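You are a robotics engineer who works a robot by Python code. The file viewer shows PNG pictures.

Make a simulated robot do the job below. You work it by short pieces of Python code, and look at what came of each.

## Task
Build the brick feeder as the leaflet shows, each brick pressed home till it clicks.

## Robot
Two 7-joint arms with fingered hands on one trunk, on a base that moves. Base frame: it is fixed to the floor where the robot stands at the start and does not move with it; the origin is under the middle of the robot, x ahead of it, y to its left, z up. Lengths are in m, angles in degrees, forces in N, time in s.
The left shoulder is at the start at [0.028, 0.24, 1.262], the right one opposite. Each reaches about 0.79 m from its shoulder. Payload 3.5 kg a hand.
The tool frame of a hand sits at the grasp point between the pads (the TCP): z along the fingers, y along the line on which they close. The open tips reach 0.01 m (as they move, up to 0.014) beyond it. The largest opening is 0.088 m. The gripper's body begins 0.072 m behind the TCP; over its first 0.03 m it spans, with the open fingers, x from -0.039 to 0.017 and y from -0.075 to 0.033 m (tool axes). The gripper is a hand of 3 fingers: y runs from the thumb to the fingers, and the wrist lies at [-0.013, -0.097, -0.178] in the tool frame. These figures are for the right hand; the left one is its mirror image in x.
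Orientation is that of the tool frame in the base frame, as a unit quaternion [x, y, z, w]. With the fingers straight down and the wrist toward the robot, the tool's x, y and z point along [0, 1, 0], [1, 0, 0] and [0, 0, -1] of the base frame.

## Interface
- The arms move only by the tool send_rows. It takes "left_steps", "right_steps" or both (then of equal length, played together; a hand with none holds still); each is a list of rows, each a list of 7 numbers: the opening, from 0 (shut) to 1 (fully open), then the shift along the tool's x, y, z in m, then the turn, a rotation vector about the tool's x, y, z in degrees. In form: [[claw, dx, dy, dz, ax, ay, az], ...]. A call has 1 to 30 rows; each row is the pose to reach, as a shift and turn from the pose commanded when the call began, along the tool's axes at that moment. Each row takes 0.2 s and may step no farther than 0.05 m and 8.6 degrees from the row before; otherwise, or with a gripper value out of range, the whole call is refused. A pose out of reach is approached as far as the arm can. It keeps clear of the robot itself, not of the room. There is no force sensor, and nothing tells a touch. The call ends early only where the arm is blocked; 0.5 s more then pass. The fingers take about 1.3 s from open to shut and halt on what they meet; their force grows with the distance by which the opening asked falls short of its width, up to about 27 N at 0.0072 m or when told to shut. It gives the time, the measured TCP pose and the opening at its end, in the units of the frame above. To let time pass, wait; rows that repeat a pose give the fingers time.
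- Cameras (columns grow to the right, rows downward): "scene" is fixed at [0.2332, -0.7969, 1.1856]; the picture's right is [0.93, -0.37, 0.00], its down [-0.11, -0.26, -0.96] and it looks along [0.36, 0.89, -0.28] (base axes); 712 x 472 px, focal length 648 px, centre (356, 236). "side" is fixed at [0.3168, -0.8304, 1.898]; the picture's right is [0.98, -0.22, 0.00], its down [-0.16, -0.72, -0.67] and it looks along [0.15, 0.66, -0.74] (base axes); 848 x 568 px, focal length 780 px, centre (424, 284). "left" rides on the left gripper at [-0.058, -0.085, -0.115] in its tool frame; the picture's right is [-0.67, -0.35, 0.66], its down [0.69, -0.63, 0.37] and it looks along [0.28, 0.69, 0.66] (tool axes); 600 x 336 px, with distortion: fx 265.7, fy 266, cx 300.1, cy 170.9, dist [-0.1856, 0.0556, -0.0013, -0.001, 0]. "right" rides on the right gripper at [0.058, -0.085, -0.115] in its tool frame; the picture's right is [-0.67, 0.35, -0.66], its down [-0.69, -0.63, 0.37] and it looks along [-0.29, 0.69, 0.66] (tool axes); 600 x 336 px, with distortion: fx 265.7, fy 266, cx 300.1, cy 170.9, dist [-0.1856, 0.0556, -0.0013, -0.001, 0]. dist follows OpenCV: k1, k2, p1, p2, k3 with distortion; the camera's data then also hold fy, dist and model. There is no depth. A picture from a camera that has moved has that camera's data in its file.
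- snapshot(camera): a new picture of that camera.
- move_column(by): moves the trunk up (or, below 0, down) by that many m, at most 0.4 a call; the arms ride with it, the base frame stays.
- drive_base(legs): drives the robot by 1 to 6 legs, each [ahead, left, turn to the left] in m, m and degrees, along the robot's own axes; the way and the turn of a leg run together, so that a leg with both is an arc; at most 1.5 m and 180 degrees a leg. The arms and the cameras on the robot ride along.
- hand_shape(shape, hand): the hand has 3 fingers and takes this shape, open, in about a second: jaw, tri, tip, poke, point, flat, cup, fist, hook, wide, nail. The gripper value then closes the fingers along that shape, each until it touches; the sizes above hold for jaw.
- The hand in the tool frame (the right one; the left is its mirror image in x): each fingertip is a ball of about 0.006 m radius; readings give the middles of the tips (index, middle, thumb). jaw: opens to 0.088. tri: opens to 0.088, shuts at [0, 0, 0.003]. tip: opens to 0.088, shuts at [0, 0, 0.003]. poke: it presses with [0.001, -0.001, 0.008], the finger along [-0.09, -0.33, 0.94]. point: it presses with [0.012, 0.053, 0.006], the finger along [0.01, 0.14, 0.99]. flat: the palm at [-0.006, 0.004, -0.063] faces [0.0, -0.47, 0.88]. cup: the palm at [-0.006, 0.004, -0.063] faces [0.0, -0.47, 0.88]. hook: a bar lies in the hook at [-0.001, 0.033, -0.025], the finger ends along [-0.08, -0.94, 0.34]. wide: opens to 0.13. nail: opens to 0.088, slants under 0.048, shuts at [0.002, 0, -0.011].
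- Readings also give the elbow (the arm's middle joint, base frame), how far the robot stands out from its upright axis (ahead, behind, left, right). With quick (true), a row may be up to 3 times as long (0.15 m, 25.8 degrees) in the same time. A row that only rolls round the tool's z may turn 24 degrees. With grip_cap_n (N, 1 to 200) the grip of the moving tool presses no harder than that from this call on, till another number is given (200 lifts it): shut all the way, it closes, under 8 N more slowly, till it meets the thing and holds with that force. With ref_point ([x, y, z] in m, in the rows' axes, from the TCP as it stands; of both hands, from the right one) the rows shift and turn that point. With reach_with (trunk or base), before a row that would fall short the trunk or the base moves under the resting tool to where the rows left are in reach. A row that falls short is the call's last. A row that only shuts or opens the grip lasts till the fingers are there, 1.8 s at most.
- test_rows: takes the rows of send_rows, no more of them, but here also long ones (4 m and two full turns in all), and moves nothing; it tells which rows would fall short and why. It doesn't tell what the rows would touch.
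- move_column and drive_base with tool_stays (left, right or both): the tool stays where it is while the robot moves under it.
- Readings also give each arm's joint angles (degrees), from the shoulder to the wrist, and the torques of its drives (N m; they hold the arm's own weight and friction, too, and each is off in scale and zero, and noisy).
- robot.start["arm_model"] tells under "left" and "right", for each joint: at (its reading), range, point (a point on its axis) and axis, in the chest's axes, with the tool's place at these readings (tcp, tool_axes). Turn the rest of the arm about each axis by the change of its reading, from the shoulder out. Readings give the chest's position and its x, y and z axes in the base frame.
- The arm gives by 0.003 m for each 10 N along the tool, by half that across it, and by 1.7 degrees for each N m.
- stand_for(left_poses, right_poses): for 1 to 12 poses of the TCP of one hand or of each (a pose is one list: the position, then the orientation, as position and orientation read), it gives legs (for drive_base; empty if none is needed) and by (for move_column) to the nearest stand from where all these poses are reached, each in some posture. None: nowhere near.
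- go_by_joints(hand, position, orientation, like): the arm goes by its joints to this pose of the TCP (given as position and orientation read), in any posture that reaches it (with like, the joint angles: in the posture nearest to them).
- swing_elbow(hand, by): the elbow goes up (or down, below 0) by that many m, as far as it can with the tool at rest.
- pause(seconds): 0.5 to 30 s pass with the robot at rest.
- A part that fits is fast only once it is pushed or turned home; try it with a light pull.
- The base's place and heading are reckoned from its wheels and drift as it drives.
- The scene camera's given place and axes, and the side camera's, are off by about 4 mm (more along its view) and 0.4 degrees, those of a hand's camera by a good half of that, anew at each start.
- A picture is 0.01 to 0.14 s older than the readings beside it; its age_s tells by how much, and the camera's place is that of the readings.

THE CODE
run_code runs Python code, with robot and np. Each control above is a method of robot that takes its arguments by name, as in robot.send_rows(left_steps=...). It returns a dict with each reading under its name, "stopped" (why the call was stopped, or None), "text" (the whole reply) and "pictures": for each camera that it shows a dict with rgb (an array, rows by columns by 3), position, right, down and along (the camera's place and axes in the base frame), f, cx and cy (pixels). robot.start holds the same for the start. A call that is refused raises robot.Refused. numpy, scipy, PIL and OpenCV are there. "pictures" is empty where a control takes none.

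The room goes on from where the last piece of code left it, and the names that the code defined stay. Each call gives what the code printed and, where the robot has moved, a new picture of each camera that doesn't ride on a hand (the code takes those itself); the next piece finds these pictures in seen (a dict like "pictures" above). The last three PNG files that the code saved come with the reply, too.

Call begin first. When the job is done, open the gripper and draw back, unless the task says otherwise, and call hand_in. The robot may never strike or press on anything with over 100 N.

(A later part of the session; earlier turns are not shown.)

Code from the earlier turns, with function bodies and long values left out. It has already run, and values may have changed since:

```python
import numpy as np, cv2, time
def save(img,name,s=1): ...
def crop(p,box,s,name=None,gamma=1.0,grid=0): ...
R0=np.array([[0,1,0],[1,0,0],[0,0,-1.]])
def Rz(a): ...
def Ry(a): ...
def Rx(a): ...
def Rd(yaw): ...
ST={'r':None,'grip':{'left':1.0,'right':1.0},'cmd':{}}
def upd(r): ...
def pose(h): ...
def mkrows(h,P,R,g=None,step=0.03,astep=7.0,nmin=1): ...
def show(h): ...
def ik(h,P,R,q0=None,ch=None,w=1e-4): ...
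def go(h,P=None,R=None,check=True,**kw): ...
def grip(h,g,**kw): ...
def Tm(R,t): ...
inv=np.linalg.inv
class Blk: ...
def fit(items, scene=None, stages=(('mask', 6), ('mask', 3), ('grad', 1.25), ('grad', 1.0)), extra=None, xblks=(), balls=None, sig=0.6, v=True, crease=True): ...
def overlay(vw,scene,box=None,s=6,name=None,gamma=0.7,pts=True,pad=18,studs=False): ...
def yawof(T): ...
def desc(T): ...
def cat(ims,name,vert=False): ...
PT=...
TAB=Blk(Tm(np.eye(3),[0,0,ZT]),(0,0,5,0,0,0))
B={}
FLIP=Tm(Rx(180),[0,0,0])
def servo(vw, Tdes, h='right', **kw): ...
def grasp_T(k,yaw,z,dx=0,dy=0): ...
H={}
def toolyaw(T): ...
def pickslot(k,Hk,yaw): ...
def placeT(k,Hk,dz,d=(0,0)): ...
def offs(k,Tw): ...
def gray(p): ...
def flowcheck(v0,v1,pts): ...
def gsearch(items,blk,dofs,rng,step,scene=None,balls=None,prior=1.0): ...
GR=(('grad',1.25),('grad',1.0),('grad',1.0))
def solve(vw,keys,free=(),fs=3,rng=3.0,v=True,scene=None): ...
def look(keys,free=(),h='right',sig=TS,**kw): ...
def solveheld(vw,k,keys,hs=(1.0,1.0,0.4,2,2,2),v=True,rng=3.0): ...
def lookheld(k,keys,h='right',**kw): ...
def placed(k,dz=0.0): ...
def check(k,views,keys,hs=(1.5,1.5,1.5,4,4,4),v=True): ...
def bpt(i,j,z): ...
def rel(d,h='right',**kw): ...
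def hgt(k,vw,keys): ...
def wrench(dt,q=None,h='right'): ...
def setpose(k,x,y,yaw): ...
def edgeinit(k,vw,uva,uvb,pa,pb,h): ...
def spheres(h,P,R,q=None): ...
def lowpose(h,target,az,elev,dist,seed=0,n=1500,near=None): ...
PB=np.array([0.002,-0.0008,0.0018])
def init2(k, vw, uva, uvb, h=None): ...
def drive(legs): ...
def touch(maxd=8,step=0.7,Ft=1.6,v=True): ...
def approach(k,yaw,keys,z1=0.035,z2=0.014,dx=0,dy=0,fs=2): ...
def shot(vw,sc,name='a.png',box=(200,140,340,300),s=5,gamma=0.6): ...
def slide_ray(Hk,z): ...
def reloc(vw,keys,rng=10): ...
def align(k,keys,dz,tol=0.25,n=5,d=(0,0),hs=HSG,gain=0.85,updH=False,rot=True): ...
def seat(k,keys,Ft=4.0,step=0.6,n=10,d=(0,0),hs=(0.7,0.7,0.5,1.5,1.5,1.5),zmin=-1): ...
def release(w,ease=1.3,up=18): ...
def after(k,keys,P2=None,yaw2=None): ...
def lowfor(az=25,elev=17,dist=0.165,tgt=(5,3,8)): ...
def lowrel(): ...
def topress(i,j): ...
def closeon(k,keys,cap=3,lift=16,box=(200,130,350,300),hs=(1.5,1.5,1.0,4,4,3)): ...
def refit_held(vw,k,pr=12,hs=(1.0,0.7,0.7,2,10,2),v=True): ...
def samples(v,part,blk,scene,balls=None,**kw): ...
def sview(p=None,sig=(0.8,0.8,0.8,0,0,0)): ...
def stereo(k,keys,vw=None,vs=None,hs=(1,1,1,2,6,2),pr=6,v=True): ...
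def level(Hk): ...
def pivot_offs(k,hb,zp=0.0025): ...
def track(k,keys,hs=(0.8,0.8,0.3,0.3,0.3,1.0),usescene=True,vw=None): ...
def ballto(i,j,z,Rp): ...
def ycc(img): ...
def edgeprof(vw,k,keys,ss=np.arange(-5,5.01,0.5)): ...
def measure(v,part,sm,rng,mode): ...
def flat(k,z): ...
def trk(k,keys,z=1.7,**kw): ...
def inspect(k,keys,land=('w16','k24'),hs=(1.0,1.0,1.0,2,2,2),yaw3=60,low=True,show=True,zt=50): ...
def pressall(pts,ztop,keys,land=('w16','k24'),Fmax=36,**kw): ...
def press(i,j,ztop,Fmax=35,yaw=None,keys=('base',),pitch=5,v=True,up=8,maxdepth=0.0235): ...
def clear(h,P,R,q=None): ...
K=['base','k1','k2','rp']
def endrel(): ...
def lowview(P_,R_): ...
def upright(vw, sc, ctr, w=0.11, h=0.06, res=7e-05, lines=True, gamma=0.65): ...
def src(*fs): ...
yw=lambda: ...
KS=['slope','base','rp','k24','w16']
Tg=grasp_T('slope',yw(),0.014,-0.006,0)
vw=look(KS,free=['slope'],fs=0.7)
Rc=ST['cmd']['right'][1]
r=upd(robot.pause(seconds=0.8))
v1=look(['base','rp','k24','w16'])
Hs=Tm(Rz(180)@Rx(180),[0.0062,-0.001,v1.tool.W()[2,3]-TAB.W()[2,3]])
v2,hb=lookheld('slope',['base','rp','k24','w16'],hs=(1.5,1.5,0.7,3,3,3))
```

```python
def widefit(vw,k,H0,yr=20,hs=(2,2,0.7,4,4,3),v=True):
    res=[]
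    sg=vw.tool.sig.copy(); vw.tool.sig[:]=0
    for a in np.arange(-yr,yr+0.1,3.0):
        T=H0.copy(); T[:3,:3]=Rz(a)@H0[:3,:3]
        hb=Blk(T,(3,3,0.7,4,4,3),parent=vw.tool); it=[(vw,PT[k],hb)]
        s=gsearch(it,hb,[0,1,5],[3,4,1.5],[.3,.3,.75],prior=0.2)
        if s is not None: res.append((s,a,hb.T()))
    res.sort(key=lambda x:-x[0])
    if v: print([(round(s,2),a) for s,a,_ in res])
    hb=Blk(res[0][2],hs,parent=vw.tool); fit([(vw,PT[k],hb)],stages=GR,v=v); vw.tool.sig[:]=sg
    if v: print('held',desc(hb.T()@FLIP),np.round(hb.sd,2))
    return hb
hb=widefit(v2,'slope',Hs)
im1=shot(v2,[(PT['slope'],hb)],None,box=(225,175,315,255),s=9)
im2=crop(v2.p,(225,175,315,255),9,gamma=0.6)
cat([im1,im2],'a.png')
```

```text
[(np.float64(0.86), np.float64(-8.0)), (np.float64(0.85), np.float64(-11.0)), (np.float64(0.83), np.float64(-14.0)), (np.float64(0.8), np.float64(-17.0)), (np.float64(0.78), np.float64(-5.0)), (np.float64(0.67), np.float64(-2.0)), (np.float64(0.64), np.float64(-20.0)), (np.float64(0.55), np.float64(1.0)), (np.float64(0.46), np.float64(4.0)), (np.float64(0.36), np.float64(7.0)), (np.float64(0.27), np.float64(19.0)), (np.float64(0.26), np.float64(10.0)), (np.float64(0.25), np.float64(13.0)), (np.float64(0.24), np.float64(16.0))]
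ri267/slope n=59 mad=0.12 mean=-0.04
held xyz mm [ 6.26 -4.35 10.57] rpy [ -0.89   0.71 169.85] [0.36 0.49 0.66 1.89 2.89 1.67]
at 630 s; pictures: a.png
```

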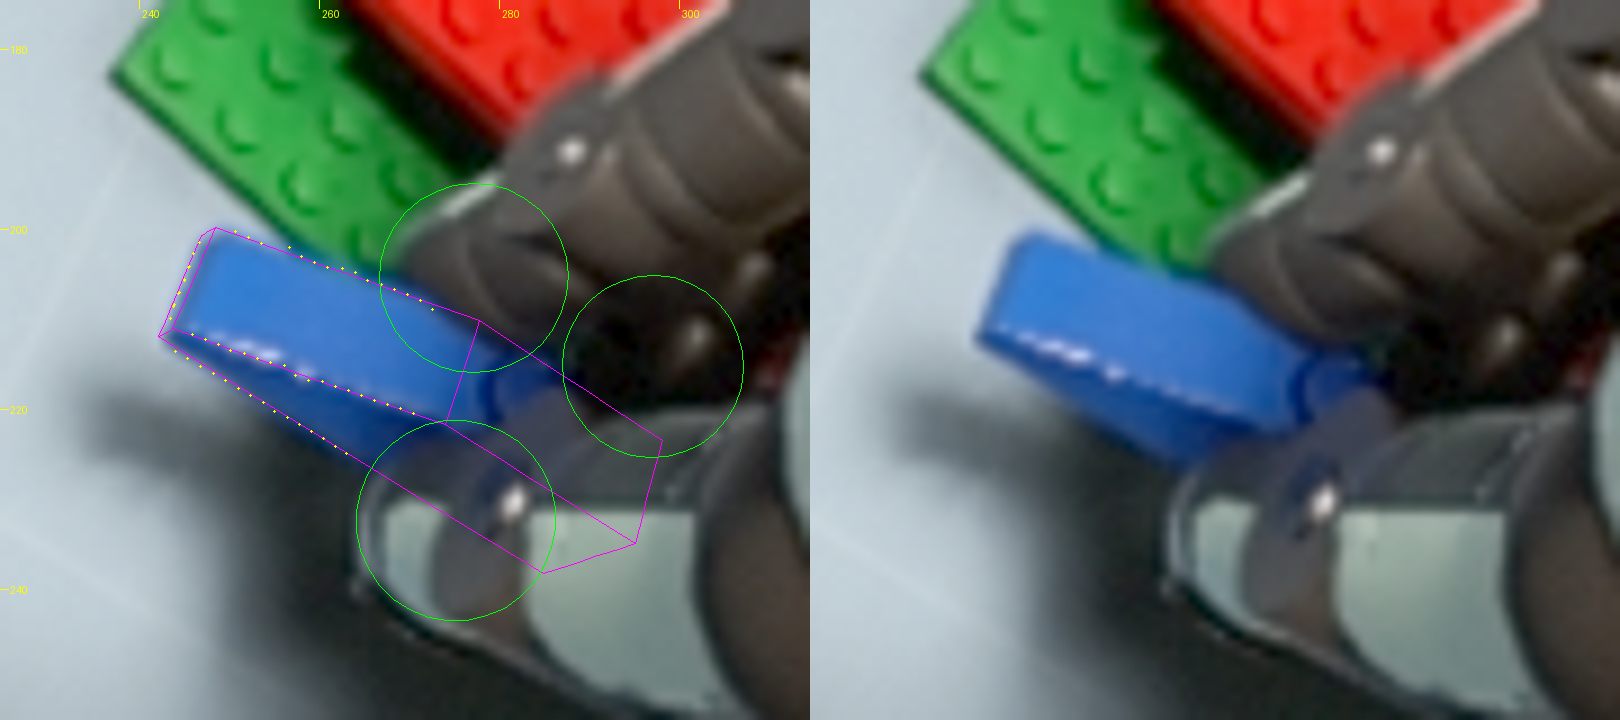

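```python
H['slope']=hb.T()
print(ST['r']['right_elbow'])
r=upd(robot.swing_elbow(hand='right',by=-0.09)); show('right'); print(r['right_elbow'])
Hl=H['slope'].copy(); Hl[:3,:3]=level(Hl)[:3,:3]
T=placeT('slope',Hl,22); print(desc(T),toolyaw(T))
go('right',T[:3,3]+[0,0,0.008],T[:3,:3],step=0.012,astep=4,hold=1)
vw,hb=lookheld('slope',K+['w16'],hs=(0.7,0.7,0.4,1.5,1.5,1.5)); print(offs('slope',hb.W()))
servo(vw,placeT('slope',Hl,10),step=0.005,hold=2)
vw,vs,hb=stereo('slope',K,pr=0,hs=(0.7,0.7,0.7,2,2,1.5)); print(offs('slope',hb.W()))
sc=[(PT[j],B[j]) for j in K]+[(PT['slope'],hb)]
cat([overlay(vw,sc,box=(215,140,320,260),s=7),overlay(vs,[(PT['slope'],hb),(PT['rp'],B['rp'])],s=9)],'a.png')
```

```text
[0.4084, -0.493, 1.0667]
right pos [ 0.6009 -0.1987  0.8569] err mm [0.9 1.3 1.9] rot err [ 0.14  0.33 -0.03] w 0.0002 q [15.1, 17.1, -24.0, 103.7, 26.2, -93.9, 68.4] stopped None
[0.3088, -0.4273, 0.9803]
xyz mm [ 672.1  -244.71  847.89] rpy [180.     0.    87.17] -2.8334719471526393
right pos [ 0.6725 -0.2473  0.8574] err mm [ 0.4 -2.6  1.5] rot err [-0.16  0.   -0.17] w 0.0002 q [21.8, 18.9, -17.0, 91.6, 26.2, -90.2, 69.3] stopped None
ri268/base n=240 mad=0.08 mean=-0.00; ri268/k1 n=17 mad=0.22 mean=+0.22; ri268/k2 n=15 mad=0.27 mean=+0.27; ri268/rp n=166 mad=0.19 mean=-0.11; ri268/w16 n=26 mad=0.51 mean=+0.02; ri268/slope n=61 mad=0.20 mean=-0.08
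tool xyz mm [ 675.04 -245.32  856.95] rpy [179.9    0.04  87.01] corr [ 2.54  1.98 -0.45  0.12 -0.1   0.01] 
held xyz mm [ 6.49 -4.28 10.54] rpy [ -0.65   0.6  170.01] d [ 0.22  0.07 -0.04 -0.22  0.15  0.15] sd [0.23 0.29 0.37 1.15 1.3  1.  ]
[ 0.7783  2.9751 31.0843 -0.5563 -0.6532 -0.3131]
right pos [ 0.6697 -0.244   0.8345] err mm [ 0.5  0.1 -0.3] rot err [-0.2   0.07  0.25] w 0.0002 q [20.9, 18.9, -18.8, 88.9, 23.8, -85.6, 68.9] stopped None
ri269/base n=225 mad=0.11 mean=+0.00; ri269/k1 n=20 mad=0.21 mean=+0.21; ri269/k2 n=18 mad=0.15 mean=+0.11; ri269/rp n=215 mad=0.20 mean=-0.01; sc270/base n=104 mad=0.12 mean=-0.09; sc270/k1 n=6 mad=0.33 mean=+0.19; sc270/k2 n=4 mad=0.16 mean=+0.16; sc270/rp n=67 mad=0.17 mean=+0.16; ri269/slope n=54 mad=0.19 mean=-0.13
held xyz mm [ 6.27 -4.25 10.34] rpy [ -0.44  -0.08 169.96] [0.29 0.42 0.58 1.45 1.58 1.07]
[-1.6626 -0.3671  8.9159 -0.3627  0.1472  0.0564]
at 634 s; pictures: scene, side, a.png
```

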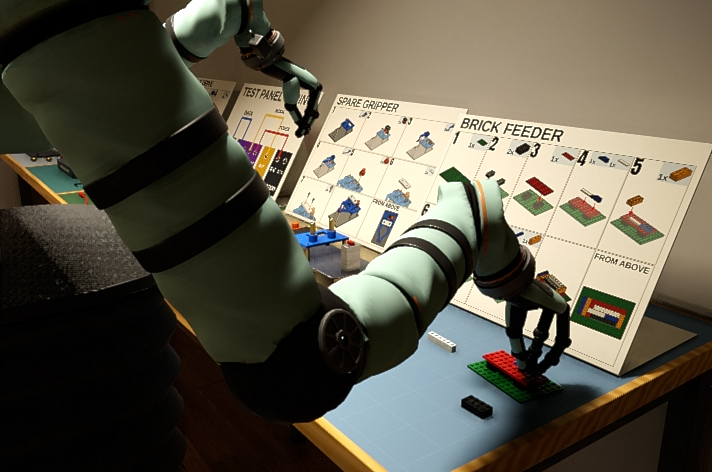

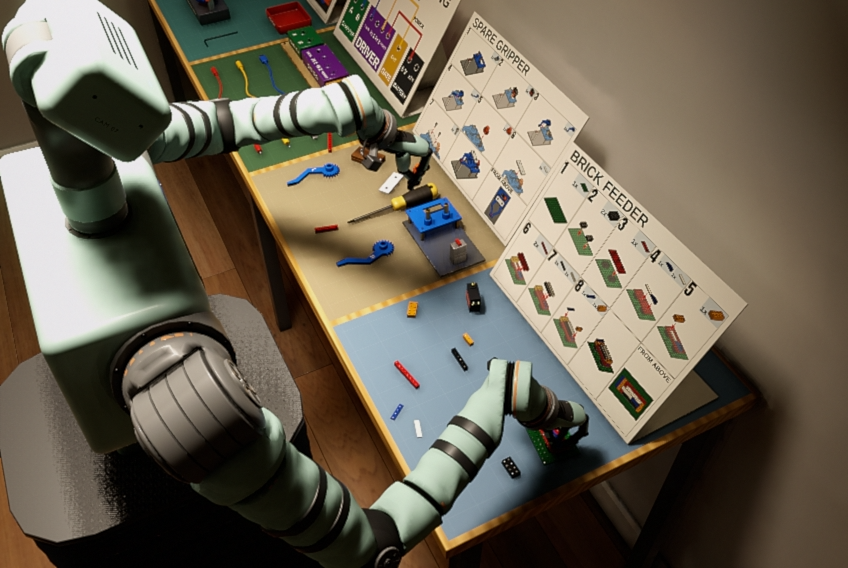

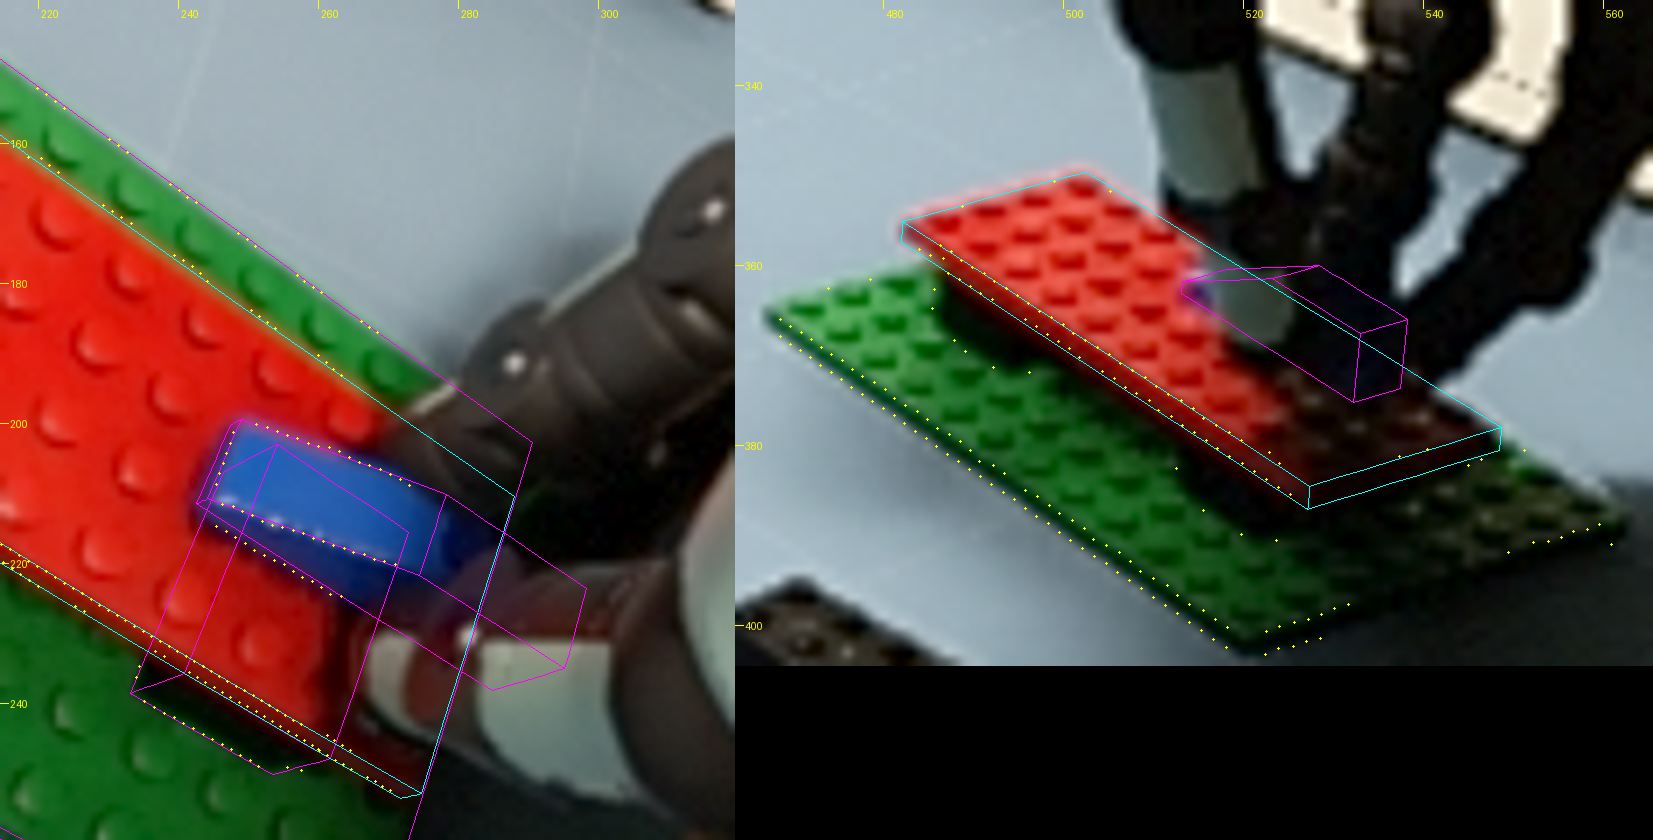

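```python
Hl=hb.T().copy(); Hl[:3,:3]=level(Hl)[:3,:3]; H['slope']=slide_ray(Hl,0.0106)
print(desc(H['slope']@FLIP))
vw,hb=align('slope',K,3.3)
vw,hb=seat('slope',K,Ft=4)
sc=[(PT['rp'],B['rp']),(PT['slope'],hb)]
cat([overlay(vw,sc,box=(215,160,320,260),s=8),crop(vw.p,(215,160,320,260),8,gamma=0.7)],'a.png')
```

```text
xyz mm [ 6.17 -4.09 10.6 ] rpy [ -0.     0.   169.96]
 align [-1.56 -0.18  8.65  0.18  0.21  0.06] hand [ 0.04  0.03 -0.02 -0.07  0.16 -0.01]
 align [-0.35 -0.37  4.21 -0.11  0.09  0.39] hand [ 0.18 -0.03 -0.    0.2  -0.11 -0.3 ]
 align [ 0.17  0.16  3.55 -0.04 -0.07 -0.07] hand [ 0.2  -0.03 -0.    0.18 -0.17 -0.37]
 seat [ 0.2  -0.41  3.15 -0.15  0.    0.12] F 0.1 hand [ 0.23 -0.05 -0.04  0.3  -0.1  -0.56] 0.0002
 seat [ 0.24 -0.38  3.2  -0.15 -0.06  0.2 ] F 0.0 hand [ 0.22 -0.03 -0.04  0.29 -0.16 -0.65] 0.0002
 seat [-0.17  0.57  2.65 -0.26 -0.08  0.19] F -0.2 hand [ 0.22 -0.06 -0.05  0.4  -0.19 -0.64] 0.0002
 seat [-0.2  -0.03  1.97 -0.23  0.37 -0.95] F 0.6 hand [ 0.34  0.16 -0.1   0.43  0.16  0.24] 0.0002
 seat [-0.04  0.14  1.73 -0.44  0.39 -0.92] F 1.0 hand [ 0.35  0.17 -0.11  0.62  0.1   0.1 ] 0.0002
 seat [ 0.06  0.13  1.56 -0.18  0.43 -0.93] F 2.9 hand [ 0.24  0.53 -0.24  0.37  0.24  0.07] 0.0002
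 seat [ 0.12  0.25  1.32 -0.43  0.59 -1.07] F 3.3 hand [ 0.29  0.38 -0.21  0.59  0.3   0.23] 0.0003
 seat [ 0.1   0.27  1.35 -0.53  0.45 -0.99] F 3.4 hand [ 0.31  0.39 -0.2   0.66  0.14  0.15] 0.0003
 seat [ 0.16  0.28  1.2  -0.44  0.57 -1.05] F 6.0 hand [ 0.2   0.53 -0.26  0.7   0.27  0.21] 0.0003
at 642 s; pictures: scene, side, a.png
```

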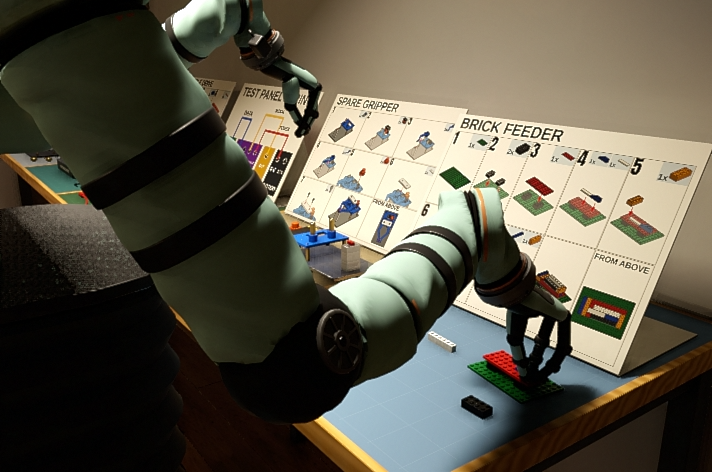

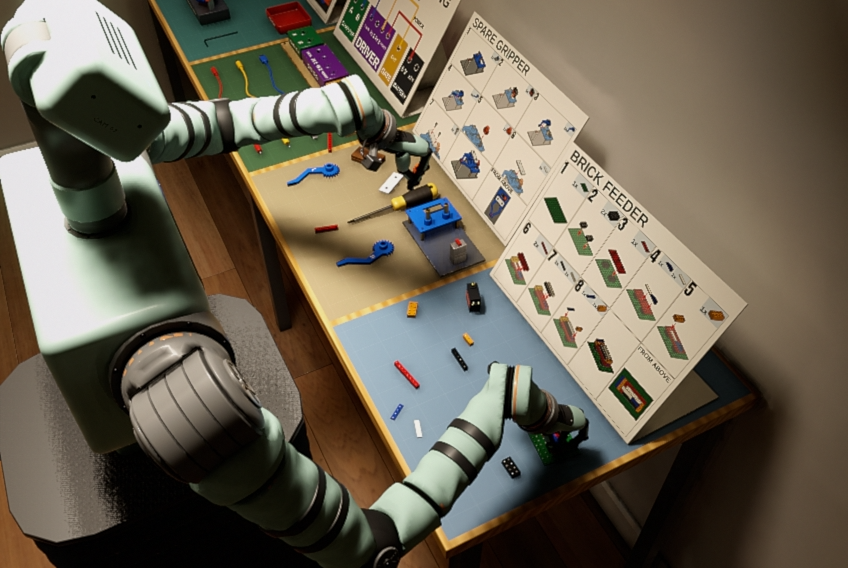

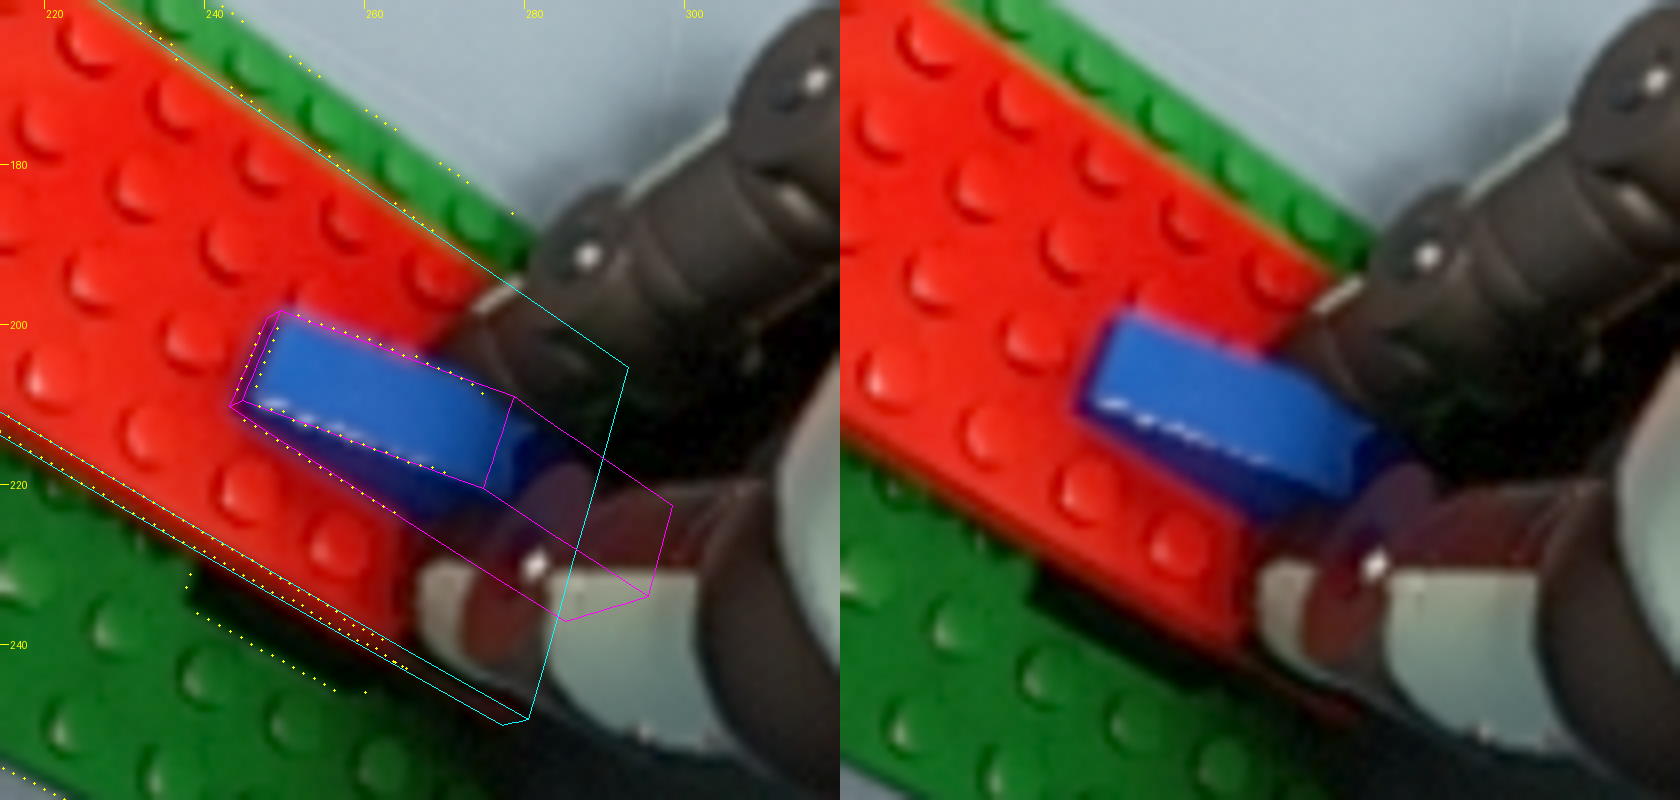

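```python
release(0.018,ease=1.6,up=20)
placed('slope',1.3)
b=inspect('slope',K)
```

```text
grip right 0.0219 [[0.0064, 0.0174, 0.003], [-0.0073, 0.0147, 0.0023], [0.0007, -0.0171, 0.0022]] None
0.019 [[0.0075, 0.0159, 0.0045], [-0.0073, 0.0147, 0.0023], [0.0003, -0.0156, 0.0022]]
slope offs [-0.06  0.39  1.34  0.33 -0.1  -0.73] sd [0.11 0.09 0.09 0.65 0.4  0.42]
base xyz mm [ 669.63 -215.47  799.32] rpy [  0.     0.   -82.03]
at 657 s; pictures: scene, side, a.png
```

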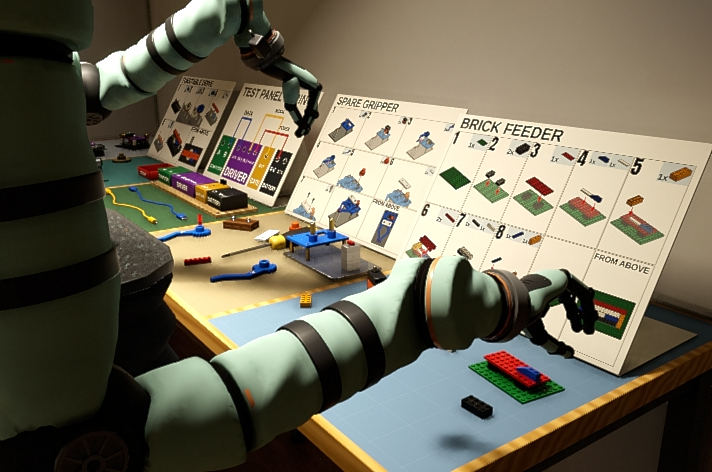

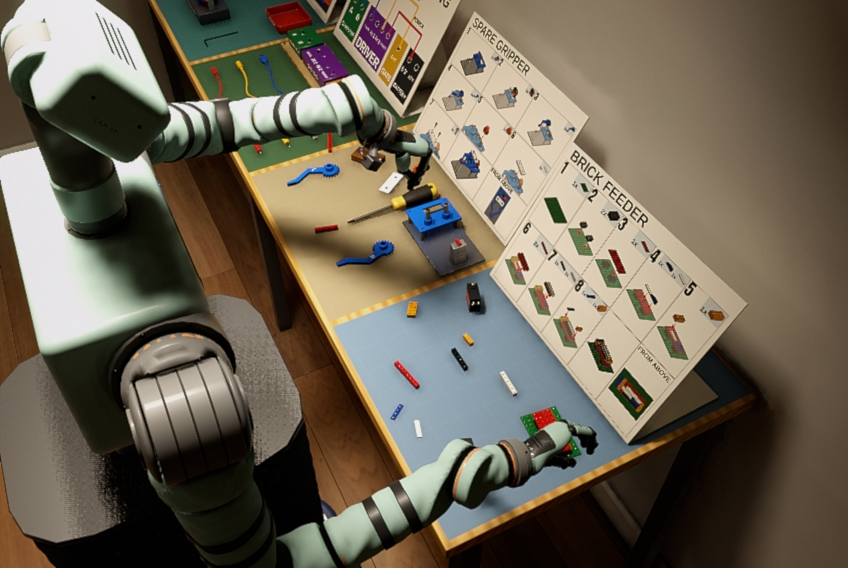

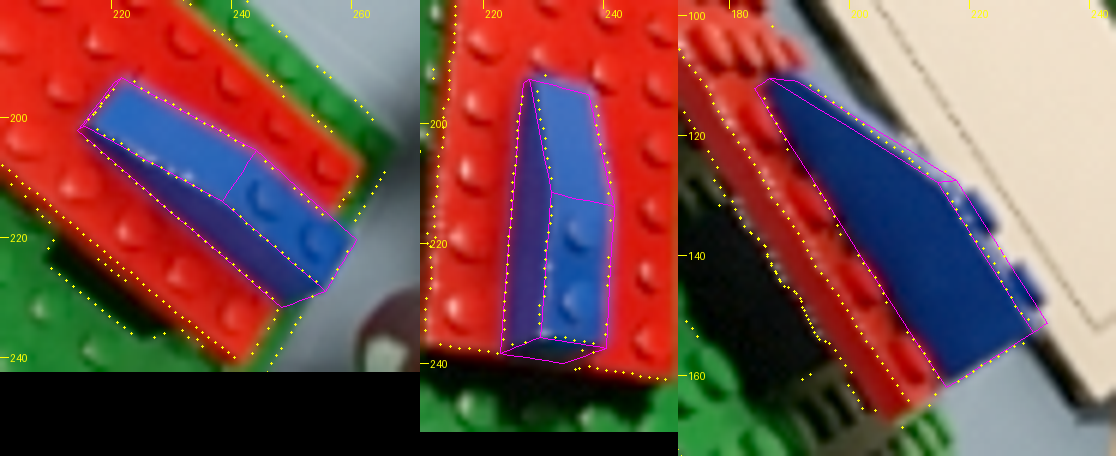

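```python
go('right',[0.64,-0.24,0.90],Rd(8),v=False)
topress(9,3)
yb=yawof(B['base'].W())+90
for yy in (yb+90,yb-90):
    Rp=Rz(yy)@Ry(-5)@R0; P_=bpt(9,3,28.6+6)-Rp@PB
    for dz in (0.04,-0.024):
        rows=mkrows('right',P_+[0,0,dz],Rp); print(round(yy),dz,robot.test_rows(right_steps=rows)['text'].split('\n')[0])
    q,e=ik('right',P_,Rp); print(np.round(q),e,clear('right',P_,Rp,q))
print(PB)
```

```text
98 0.04 every row is in reach
98 -0.024 every row is in reach
[  38.   14.   14.   51.   84. -110.  -57.] 2.593305874931354e-07 [ 0.0218  0.0912 -0.016 ]
-82 0.04 every row is in reach
-82 -0.024 every row is in reach
[  43.   -9.   12.   50.   -9. -123.  146.] 2.542022579296984e-07 [ 0.0218  0.0711 -0.016 ]
[ 0.002  -0.0008  0.0018]
at 662 s; pictures: scene, side
```

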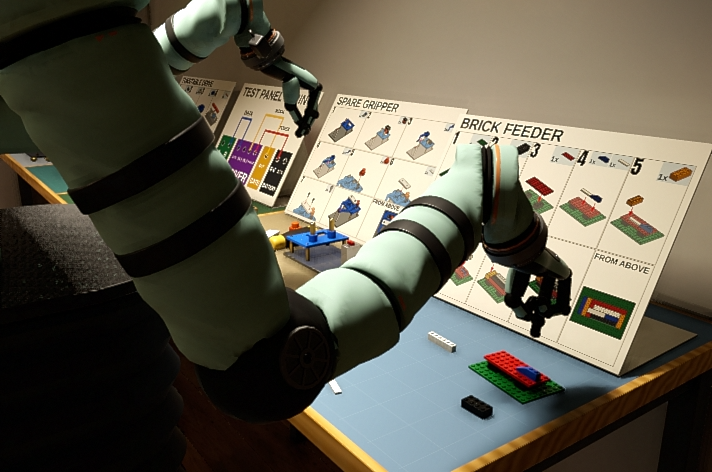

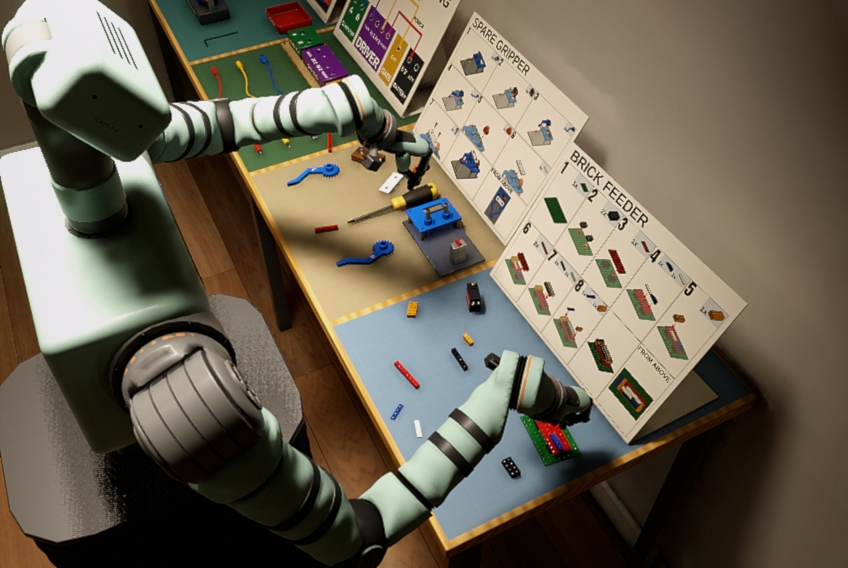

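```python
go('right',bpt(9,3,75),Rd(yb+90),v=False)
placed('slope',1.3)
press(8.9,3,28.6,Fmax=32,yaw=yb+90,keys=K)
vl=press.loaded
vw=look(K+['w16','k24'],free=['base'],fs=3,scene=[(PT['slope'],B['slope'])])
cat([crop(vl.p,(200,130,340,290),5,gamma=0.7),overlay(vw,[(PT['slope'],B['slope']),(PT['rp'],B['rp'])],box=(200,130,340,290),s=5)],'a.png')
```

```text
press 8.9 3 [(4.0, 1.3, 835.5), (8.0, 7.5, 835.0), (12.0, 12.1, 831.7), (16.0, 22.0, 831.0), (20.0, 30.1, 830.0), (21.0, 31.2, 830.1)] [-3.8  6.  27.7] [0.0017, -0.0009, 0.0014]
ri289/base n=236 mad=0.17 mean=-0.09; ri289/k1 n=9 mad=0.30 mean=+0.30; ri289/k2 n=12 mad=0.38 mean=+0.32; ri289/rp n=126 mad=0.41 mean=+0.05; ri289/w16 n=13 mad=0.21 mean=+0.21; ri289/k24 n=33 mad=0.31 mean=-0.18
tool xyz mm [ 668.82 -243.08  845.9 ] rpy [ 174.92   -0.05 -171.93] corr [ 0.52 -0.38 -1.    0.02  0.07 -0.08]
base world xyz mm [ 667.54 -222.23  799.32] rpy [  0.     0.   -81.93] | in tool xyz mm [-1.71 16.62 48.24] rpy [  0.05   5.08 -90.01]
at 689 s; pictures: scene, side, a.png
```

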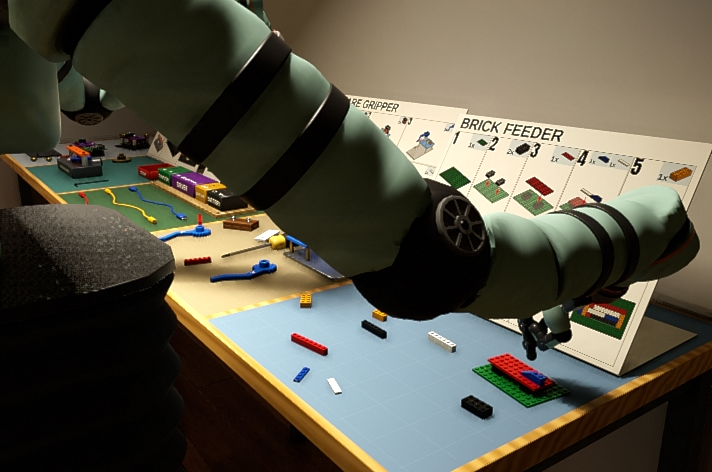

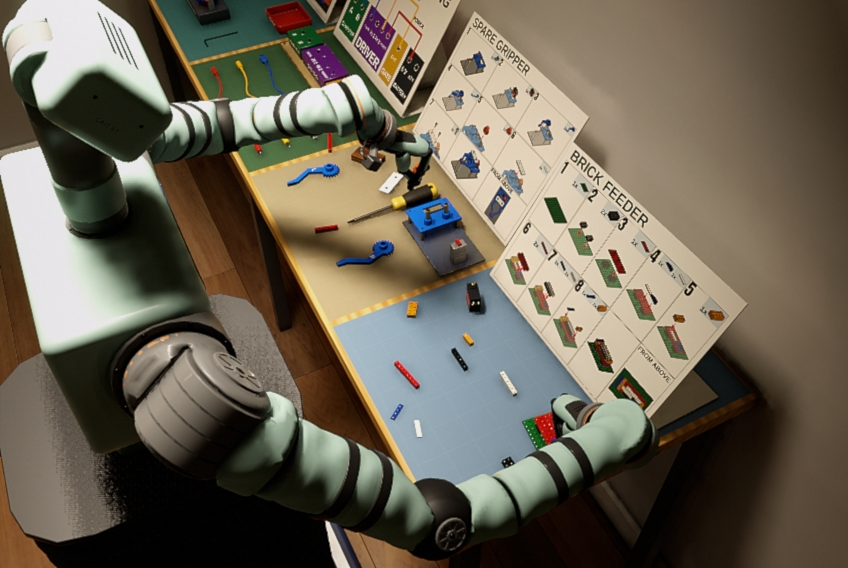

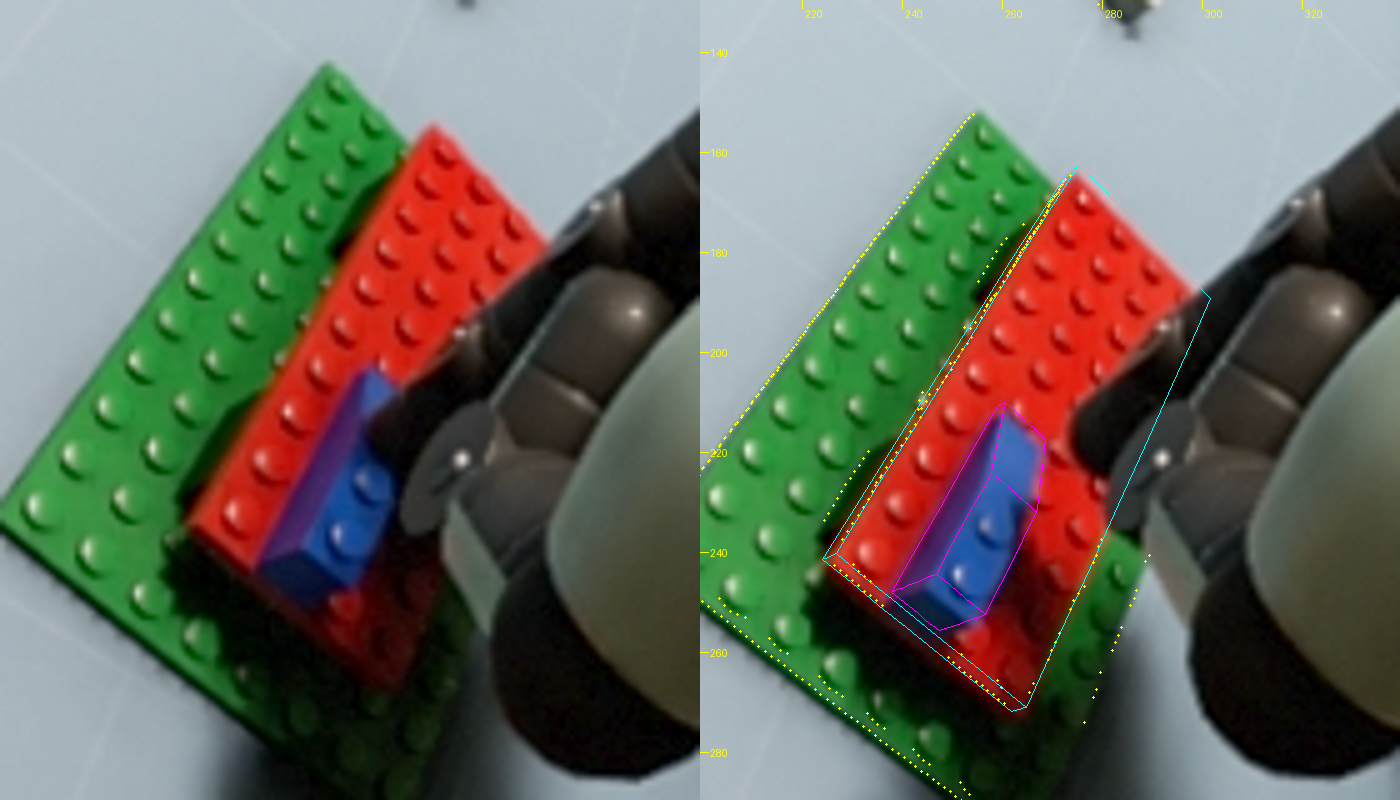

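```python
go('right',bpt(9,3,75),v=False)
go('right',bpt(6,3,75),Rd(yb),v=False,hold=1)
vw=look(K+['w16','k24'],free=['base'],fs=4,scene=[(PT['slope'],B['slope'])])
placed('slope',0.3)
b=inspect('slope',K)
vl=inspect.views[2]; placed('slope',0)
sc=[(PT[j],B[j]) for j in K+['slope']]
cat([upright(vl,sc,bpt(7,3,16),w=0.09,h=0.036,res=0.00006),upright(vl,sc,bpt(7,3,16),w=0.09,h=0.036,res=0.00006,lines=False)],'b.png',vert=True)
```

```text
ri290/base n=170 mad=0.06 mean=+0.03; ri290/k1 n=16 mad=0.23 mean=+0.22; ri290/k2 n=13 mad=0.14 mean=+0.14; ri290/rp n=120 mad=0.15 mean=-0.12; ri290/w16 n=130 mad=0.08 mean=-0.03
tool xyz mm [ 662.75 -227.75  875.12] rpy [179.76  -0.06  97.86] corr [-0.55 -1.05 -0.08 -0.01  0.   -0.  ]
base world xyz mm [ 666.54 -224.52  799.32] rpy [  0.     0.   -81.78] | in tool xyz mm [ 2.6   3.88 75.82] rpy [ -0.24   0.06 179.65]
slope offs [-0.04  0.15  0.45  1.33 -0.54 -1.17] sd [0.11 0.1  0.11 0.71 0.6  0.46]
base xyz mm [ 666.31 -224.84  799.32] rpy [  0.    0.  -81.9]
at 702 s; pictures: scene, side, a.png, b.png
```

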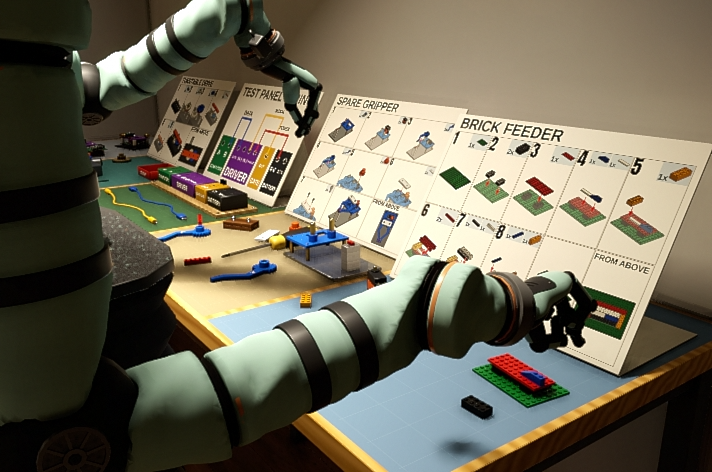

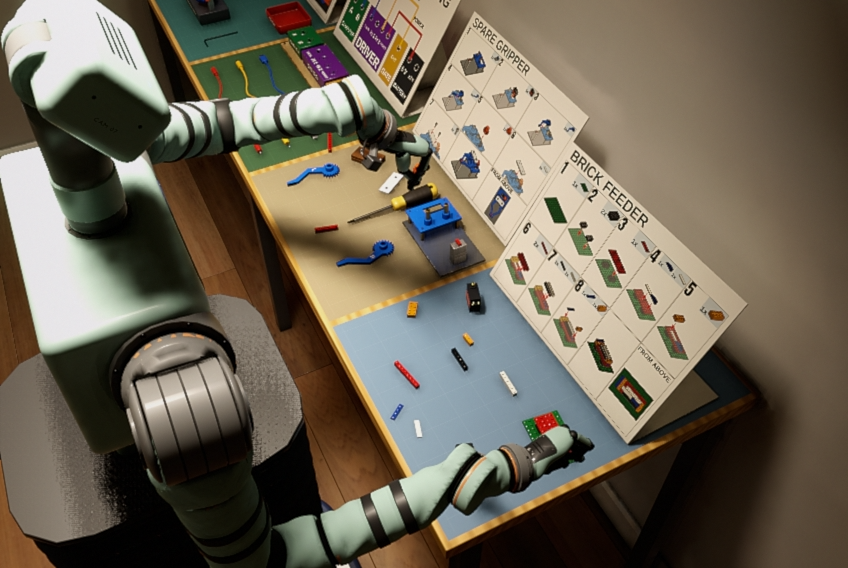

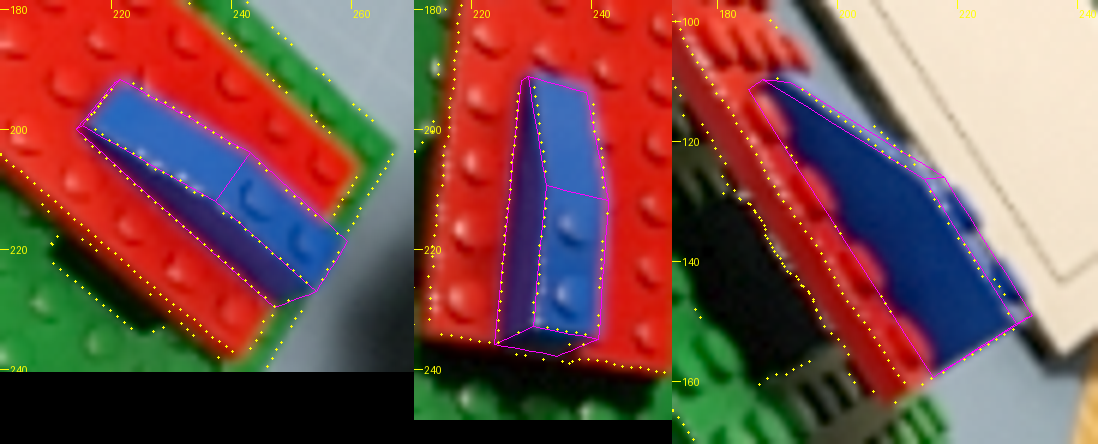

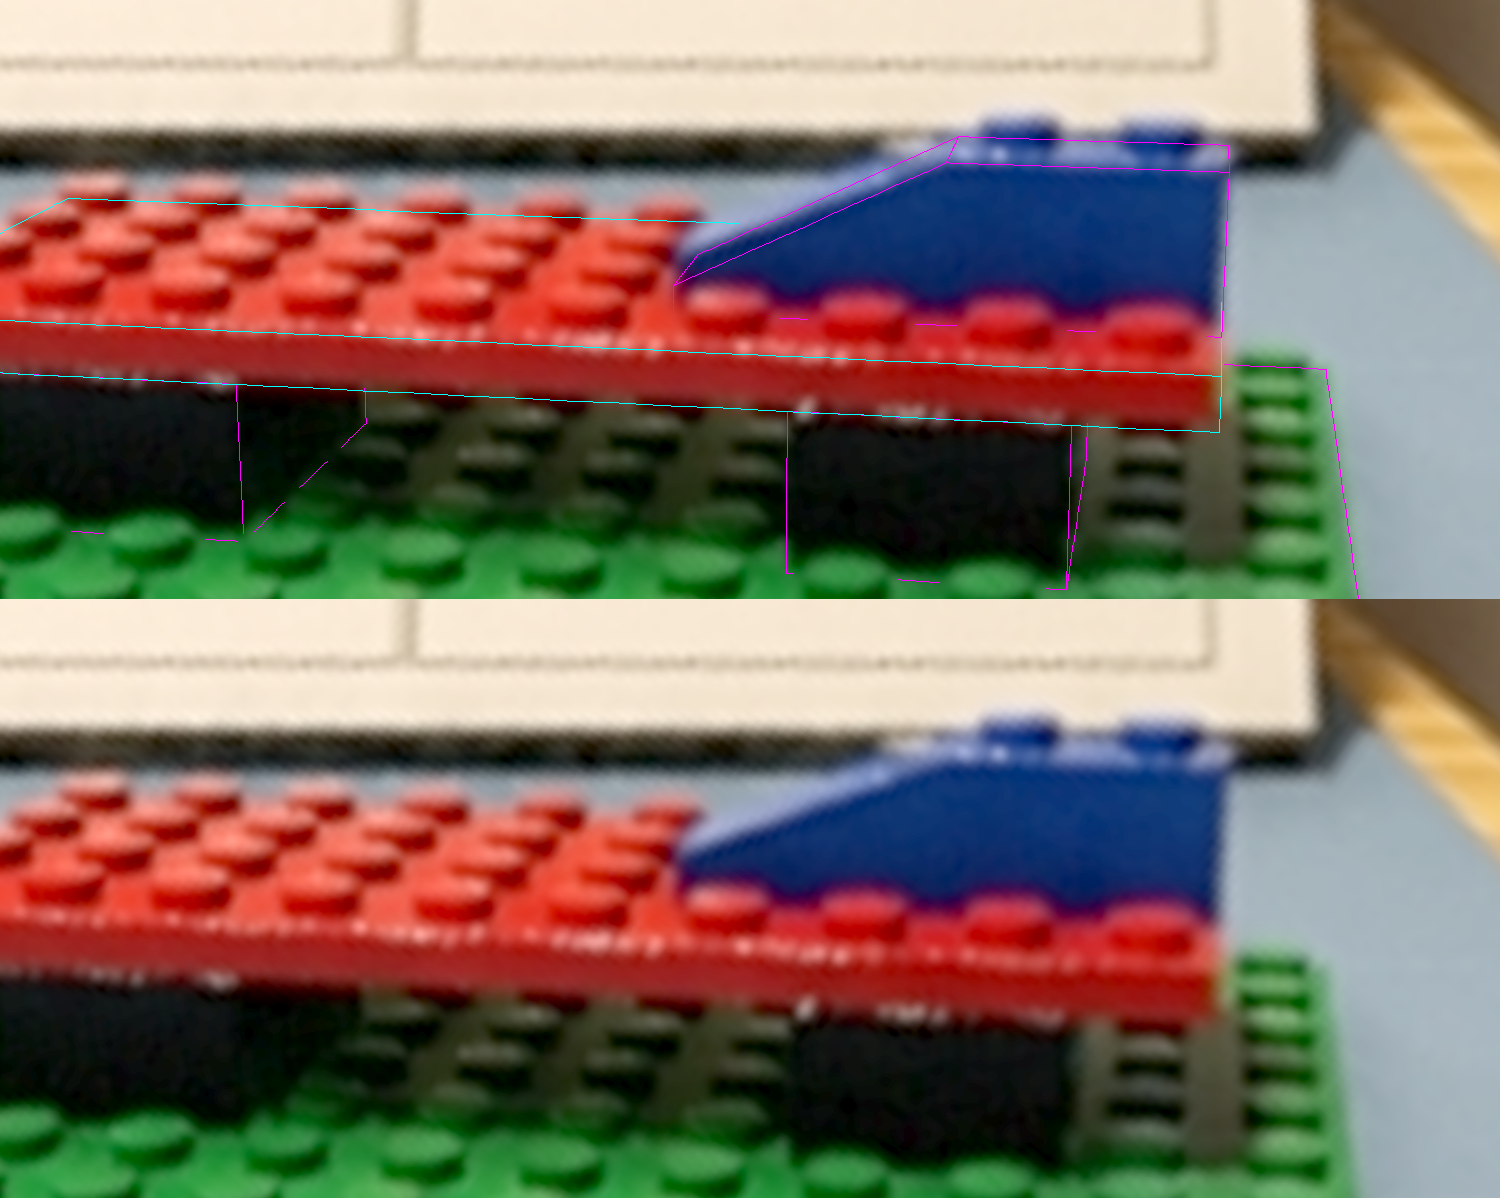

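```python
a_=4*0.004-0.0001
PT['slope'].setprof([(-a_,0),(a_,0),(a_,0.0096),(0.0,0.0096),(-a_,0.0032)],0.004-0.0001)
b=check('slope',inspect.views,K+['w16','k24'],hs=(1,1,1,2,2,2),v=False)
K=K+['slope']
go('right',[0.64,-0.25,0.90],Rd(8),v=False)
yb=yawof(B['base'].W())+90
go('right',bpt(9,3,75),Rd(yb+90),v=False)
press(9.5,3,27.1,Fmax=28,yaw=yb+90,keys=K)
vl=press.loaded
go('right',bpt(9,3,75),v=False)
go('right',bpt(6,3,75),Rd(yb),v=False,hold=1)
vw=look(K+['w16','k24'],free=['base'],fs=4)
cat([crop(vl.p,(200,130,340,290),5,gamma=0.7),overlay(vw,[(PT['slope'],B['slope']),(PT['rp'],B['rp'])],box=(180,130,320,290),s=5)],'a.png')
```

```text
slope offs [-0.07  0.12  0.41  1.69  0.18 -0.02] sd [0.11 0.09 0.1  0.69 0.51 0.42]
press 9.5 3 [(4.0, 4.6, 835.5), (8.0, 13.0, 835.7), (12.0, 22.1, 835.6), (15.1, 25.2, 835.1), (16.6, 25.9, 835.1), (17.7, 31.3, 835.6)] [-4.1 -3.5 36.3] [0.0016, -0.0008, 0.0018]
ri297/base n=172 mad=0.07 mean=+0.03; ri297/k1 n=14 mad=0.26 mean=+0.26; ri297/k2 n=13 mad=0.17 mean=+0.15; ri297/rp n=125 mad=0.21 mean=-0.20; ri297/slope n=51 mad=0.21 mean=-0.01; ri297/w16 n=125 mad=0.13 mean=-0.10; ri297/k24 n=1 mad=0.05 mean=+0.05
tool xyz mm [ 661.05 -229.89  875.16] rpy [-179.86   -0.35   98.15] corr [-1.05 -0.29 -0.74  0.01  0.01  0.13]
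base world xyz mm [ 666.85 -219.45  799.32] rpy [  0.     0.   -81.85] | in tool xyz mm [ 9.06  7.42 75.88] rpy [   0.14    0.35 -180.  ]
at 734 s; pictures: scene, side, a.png
```

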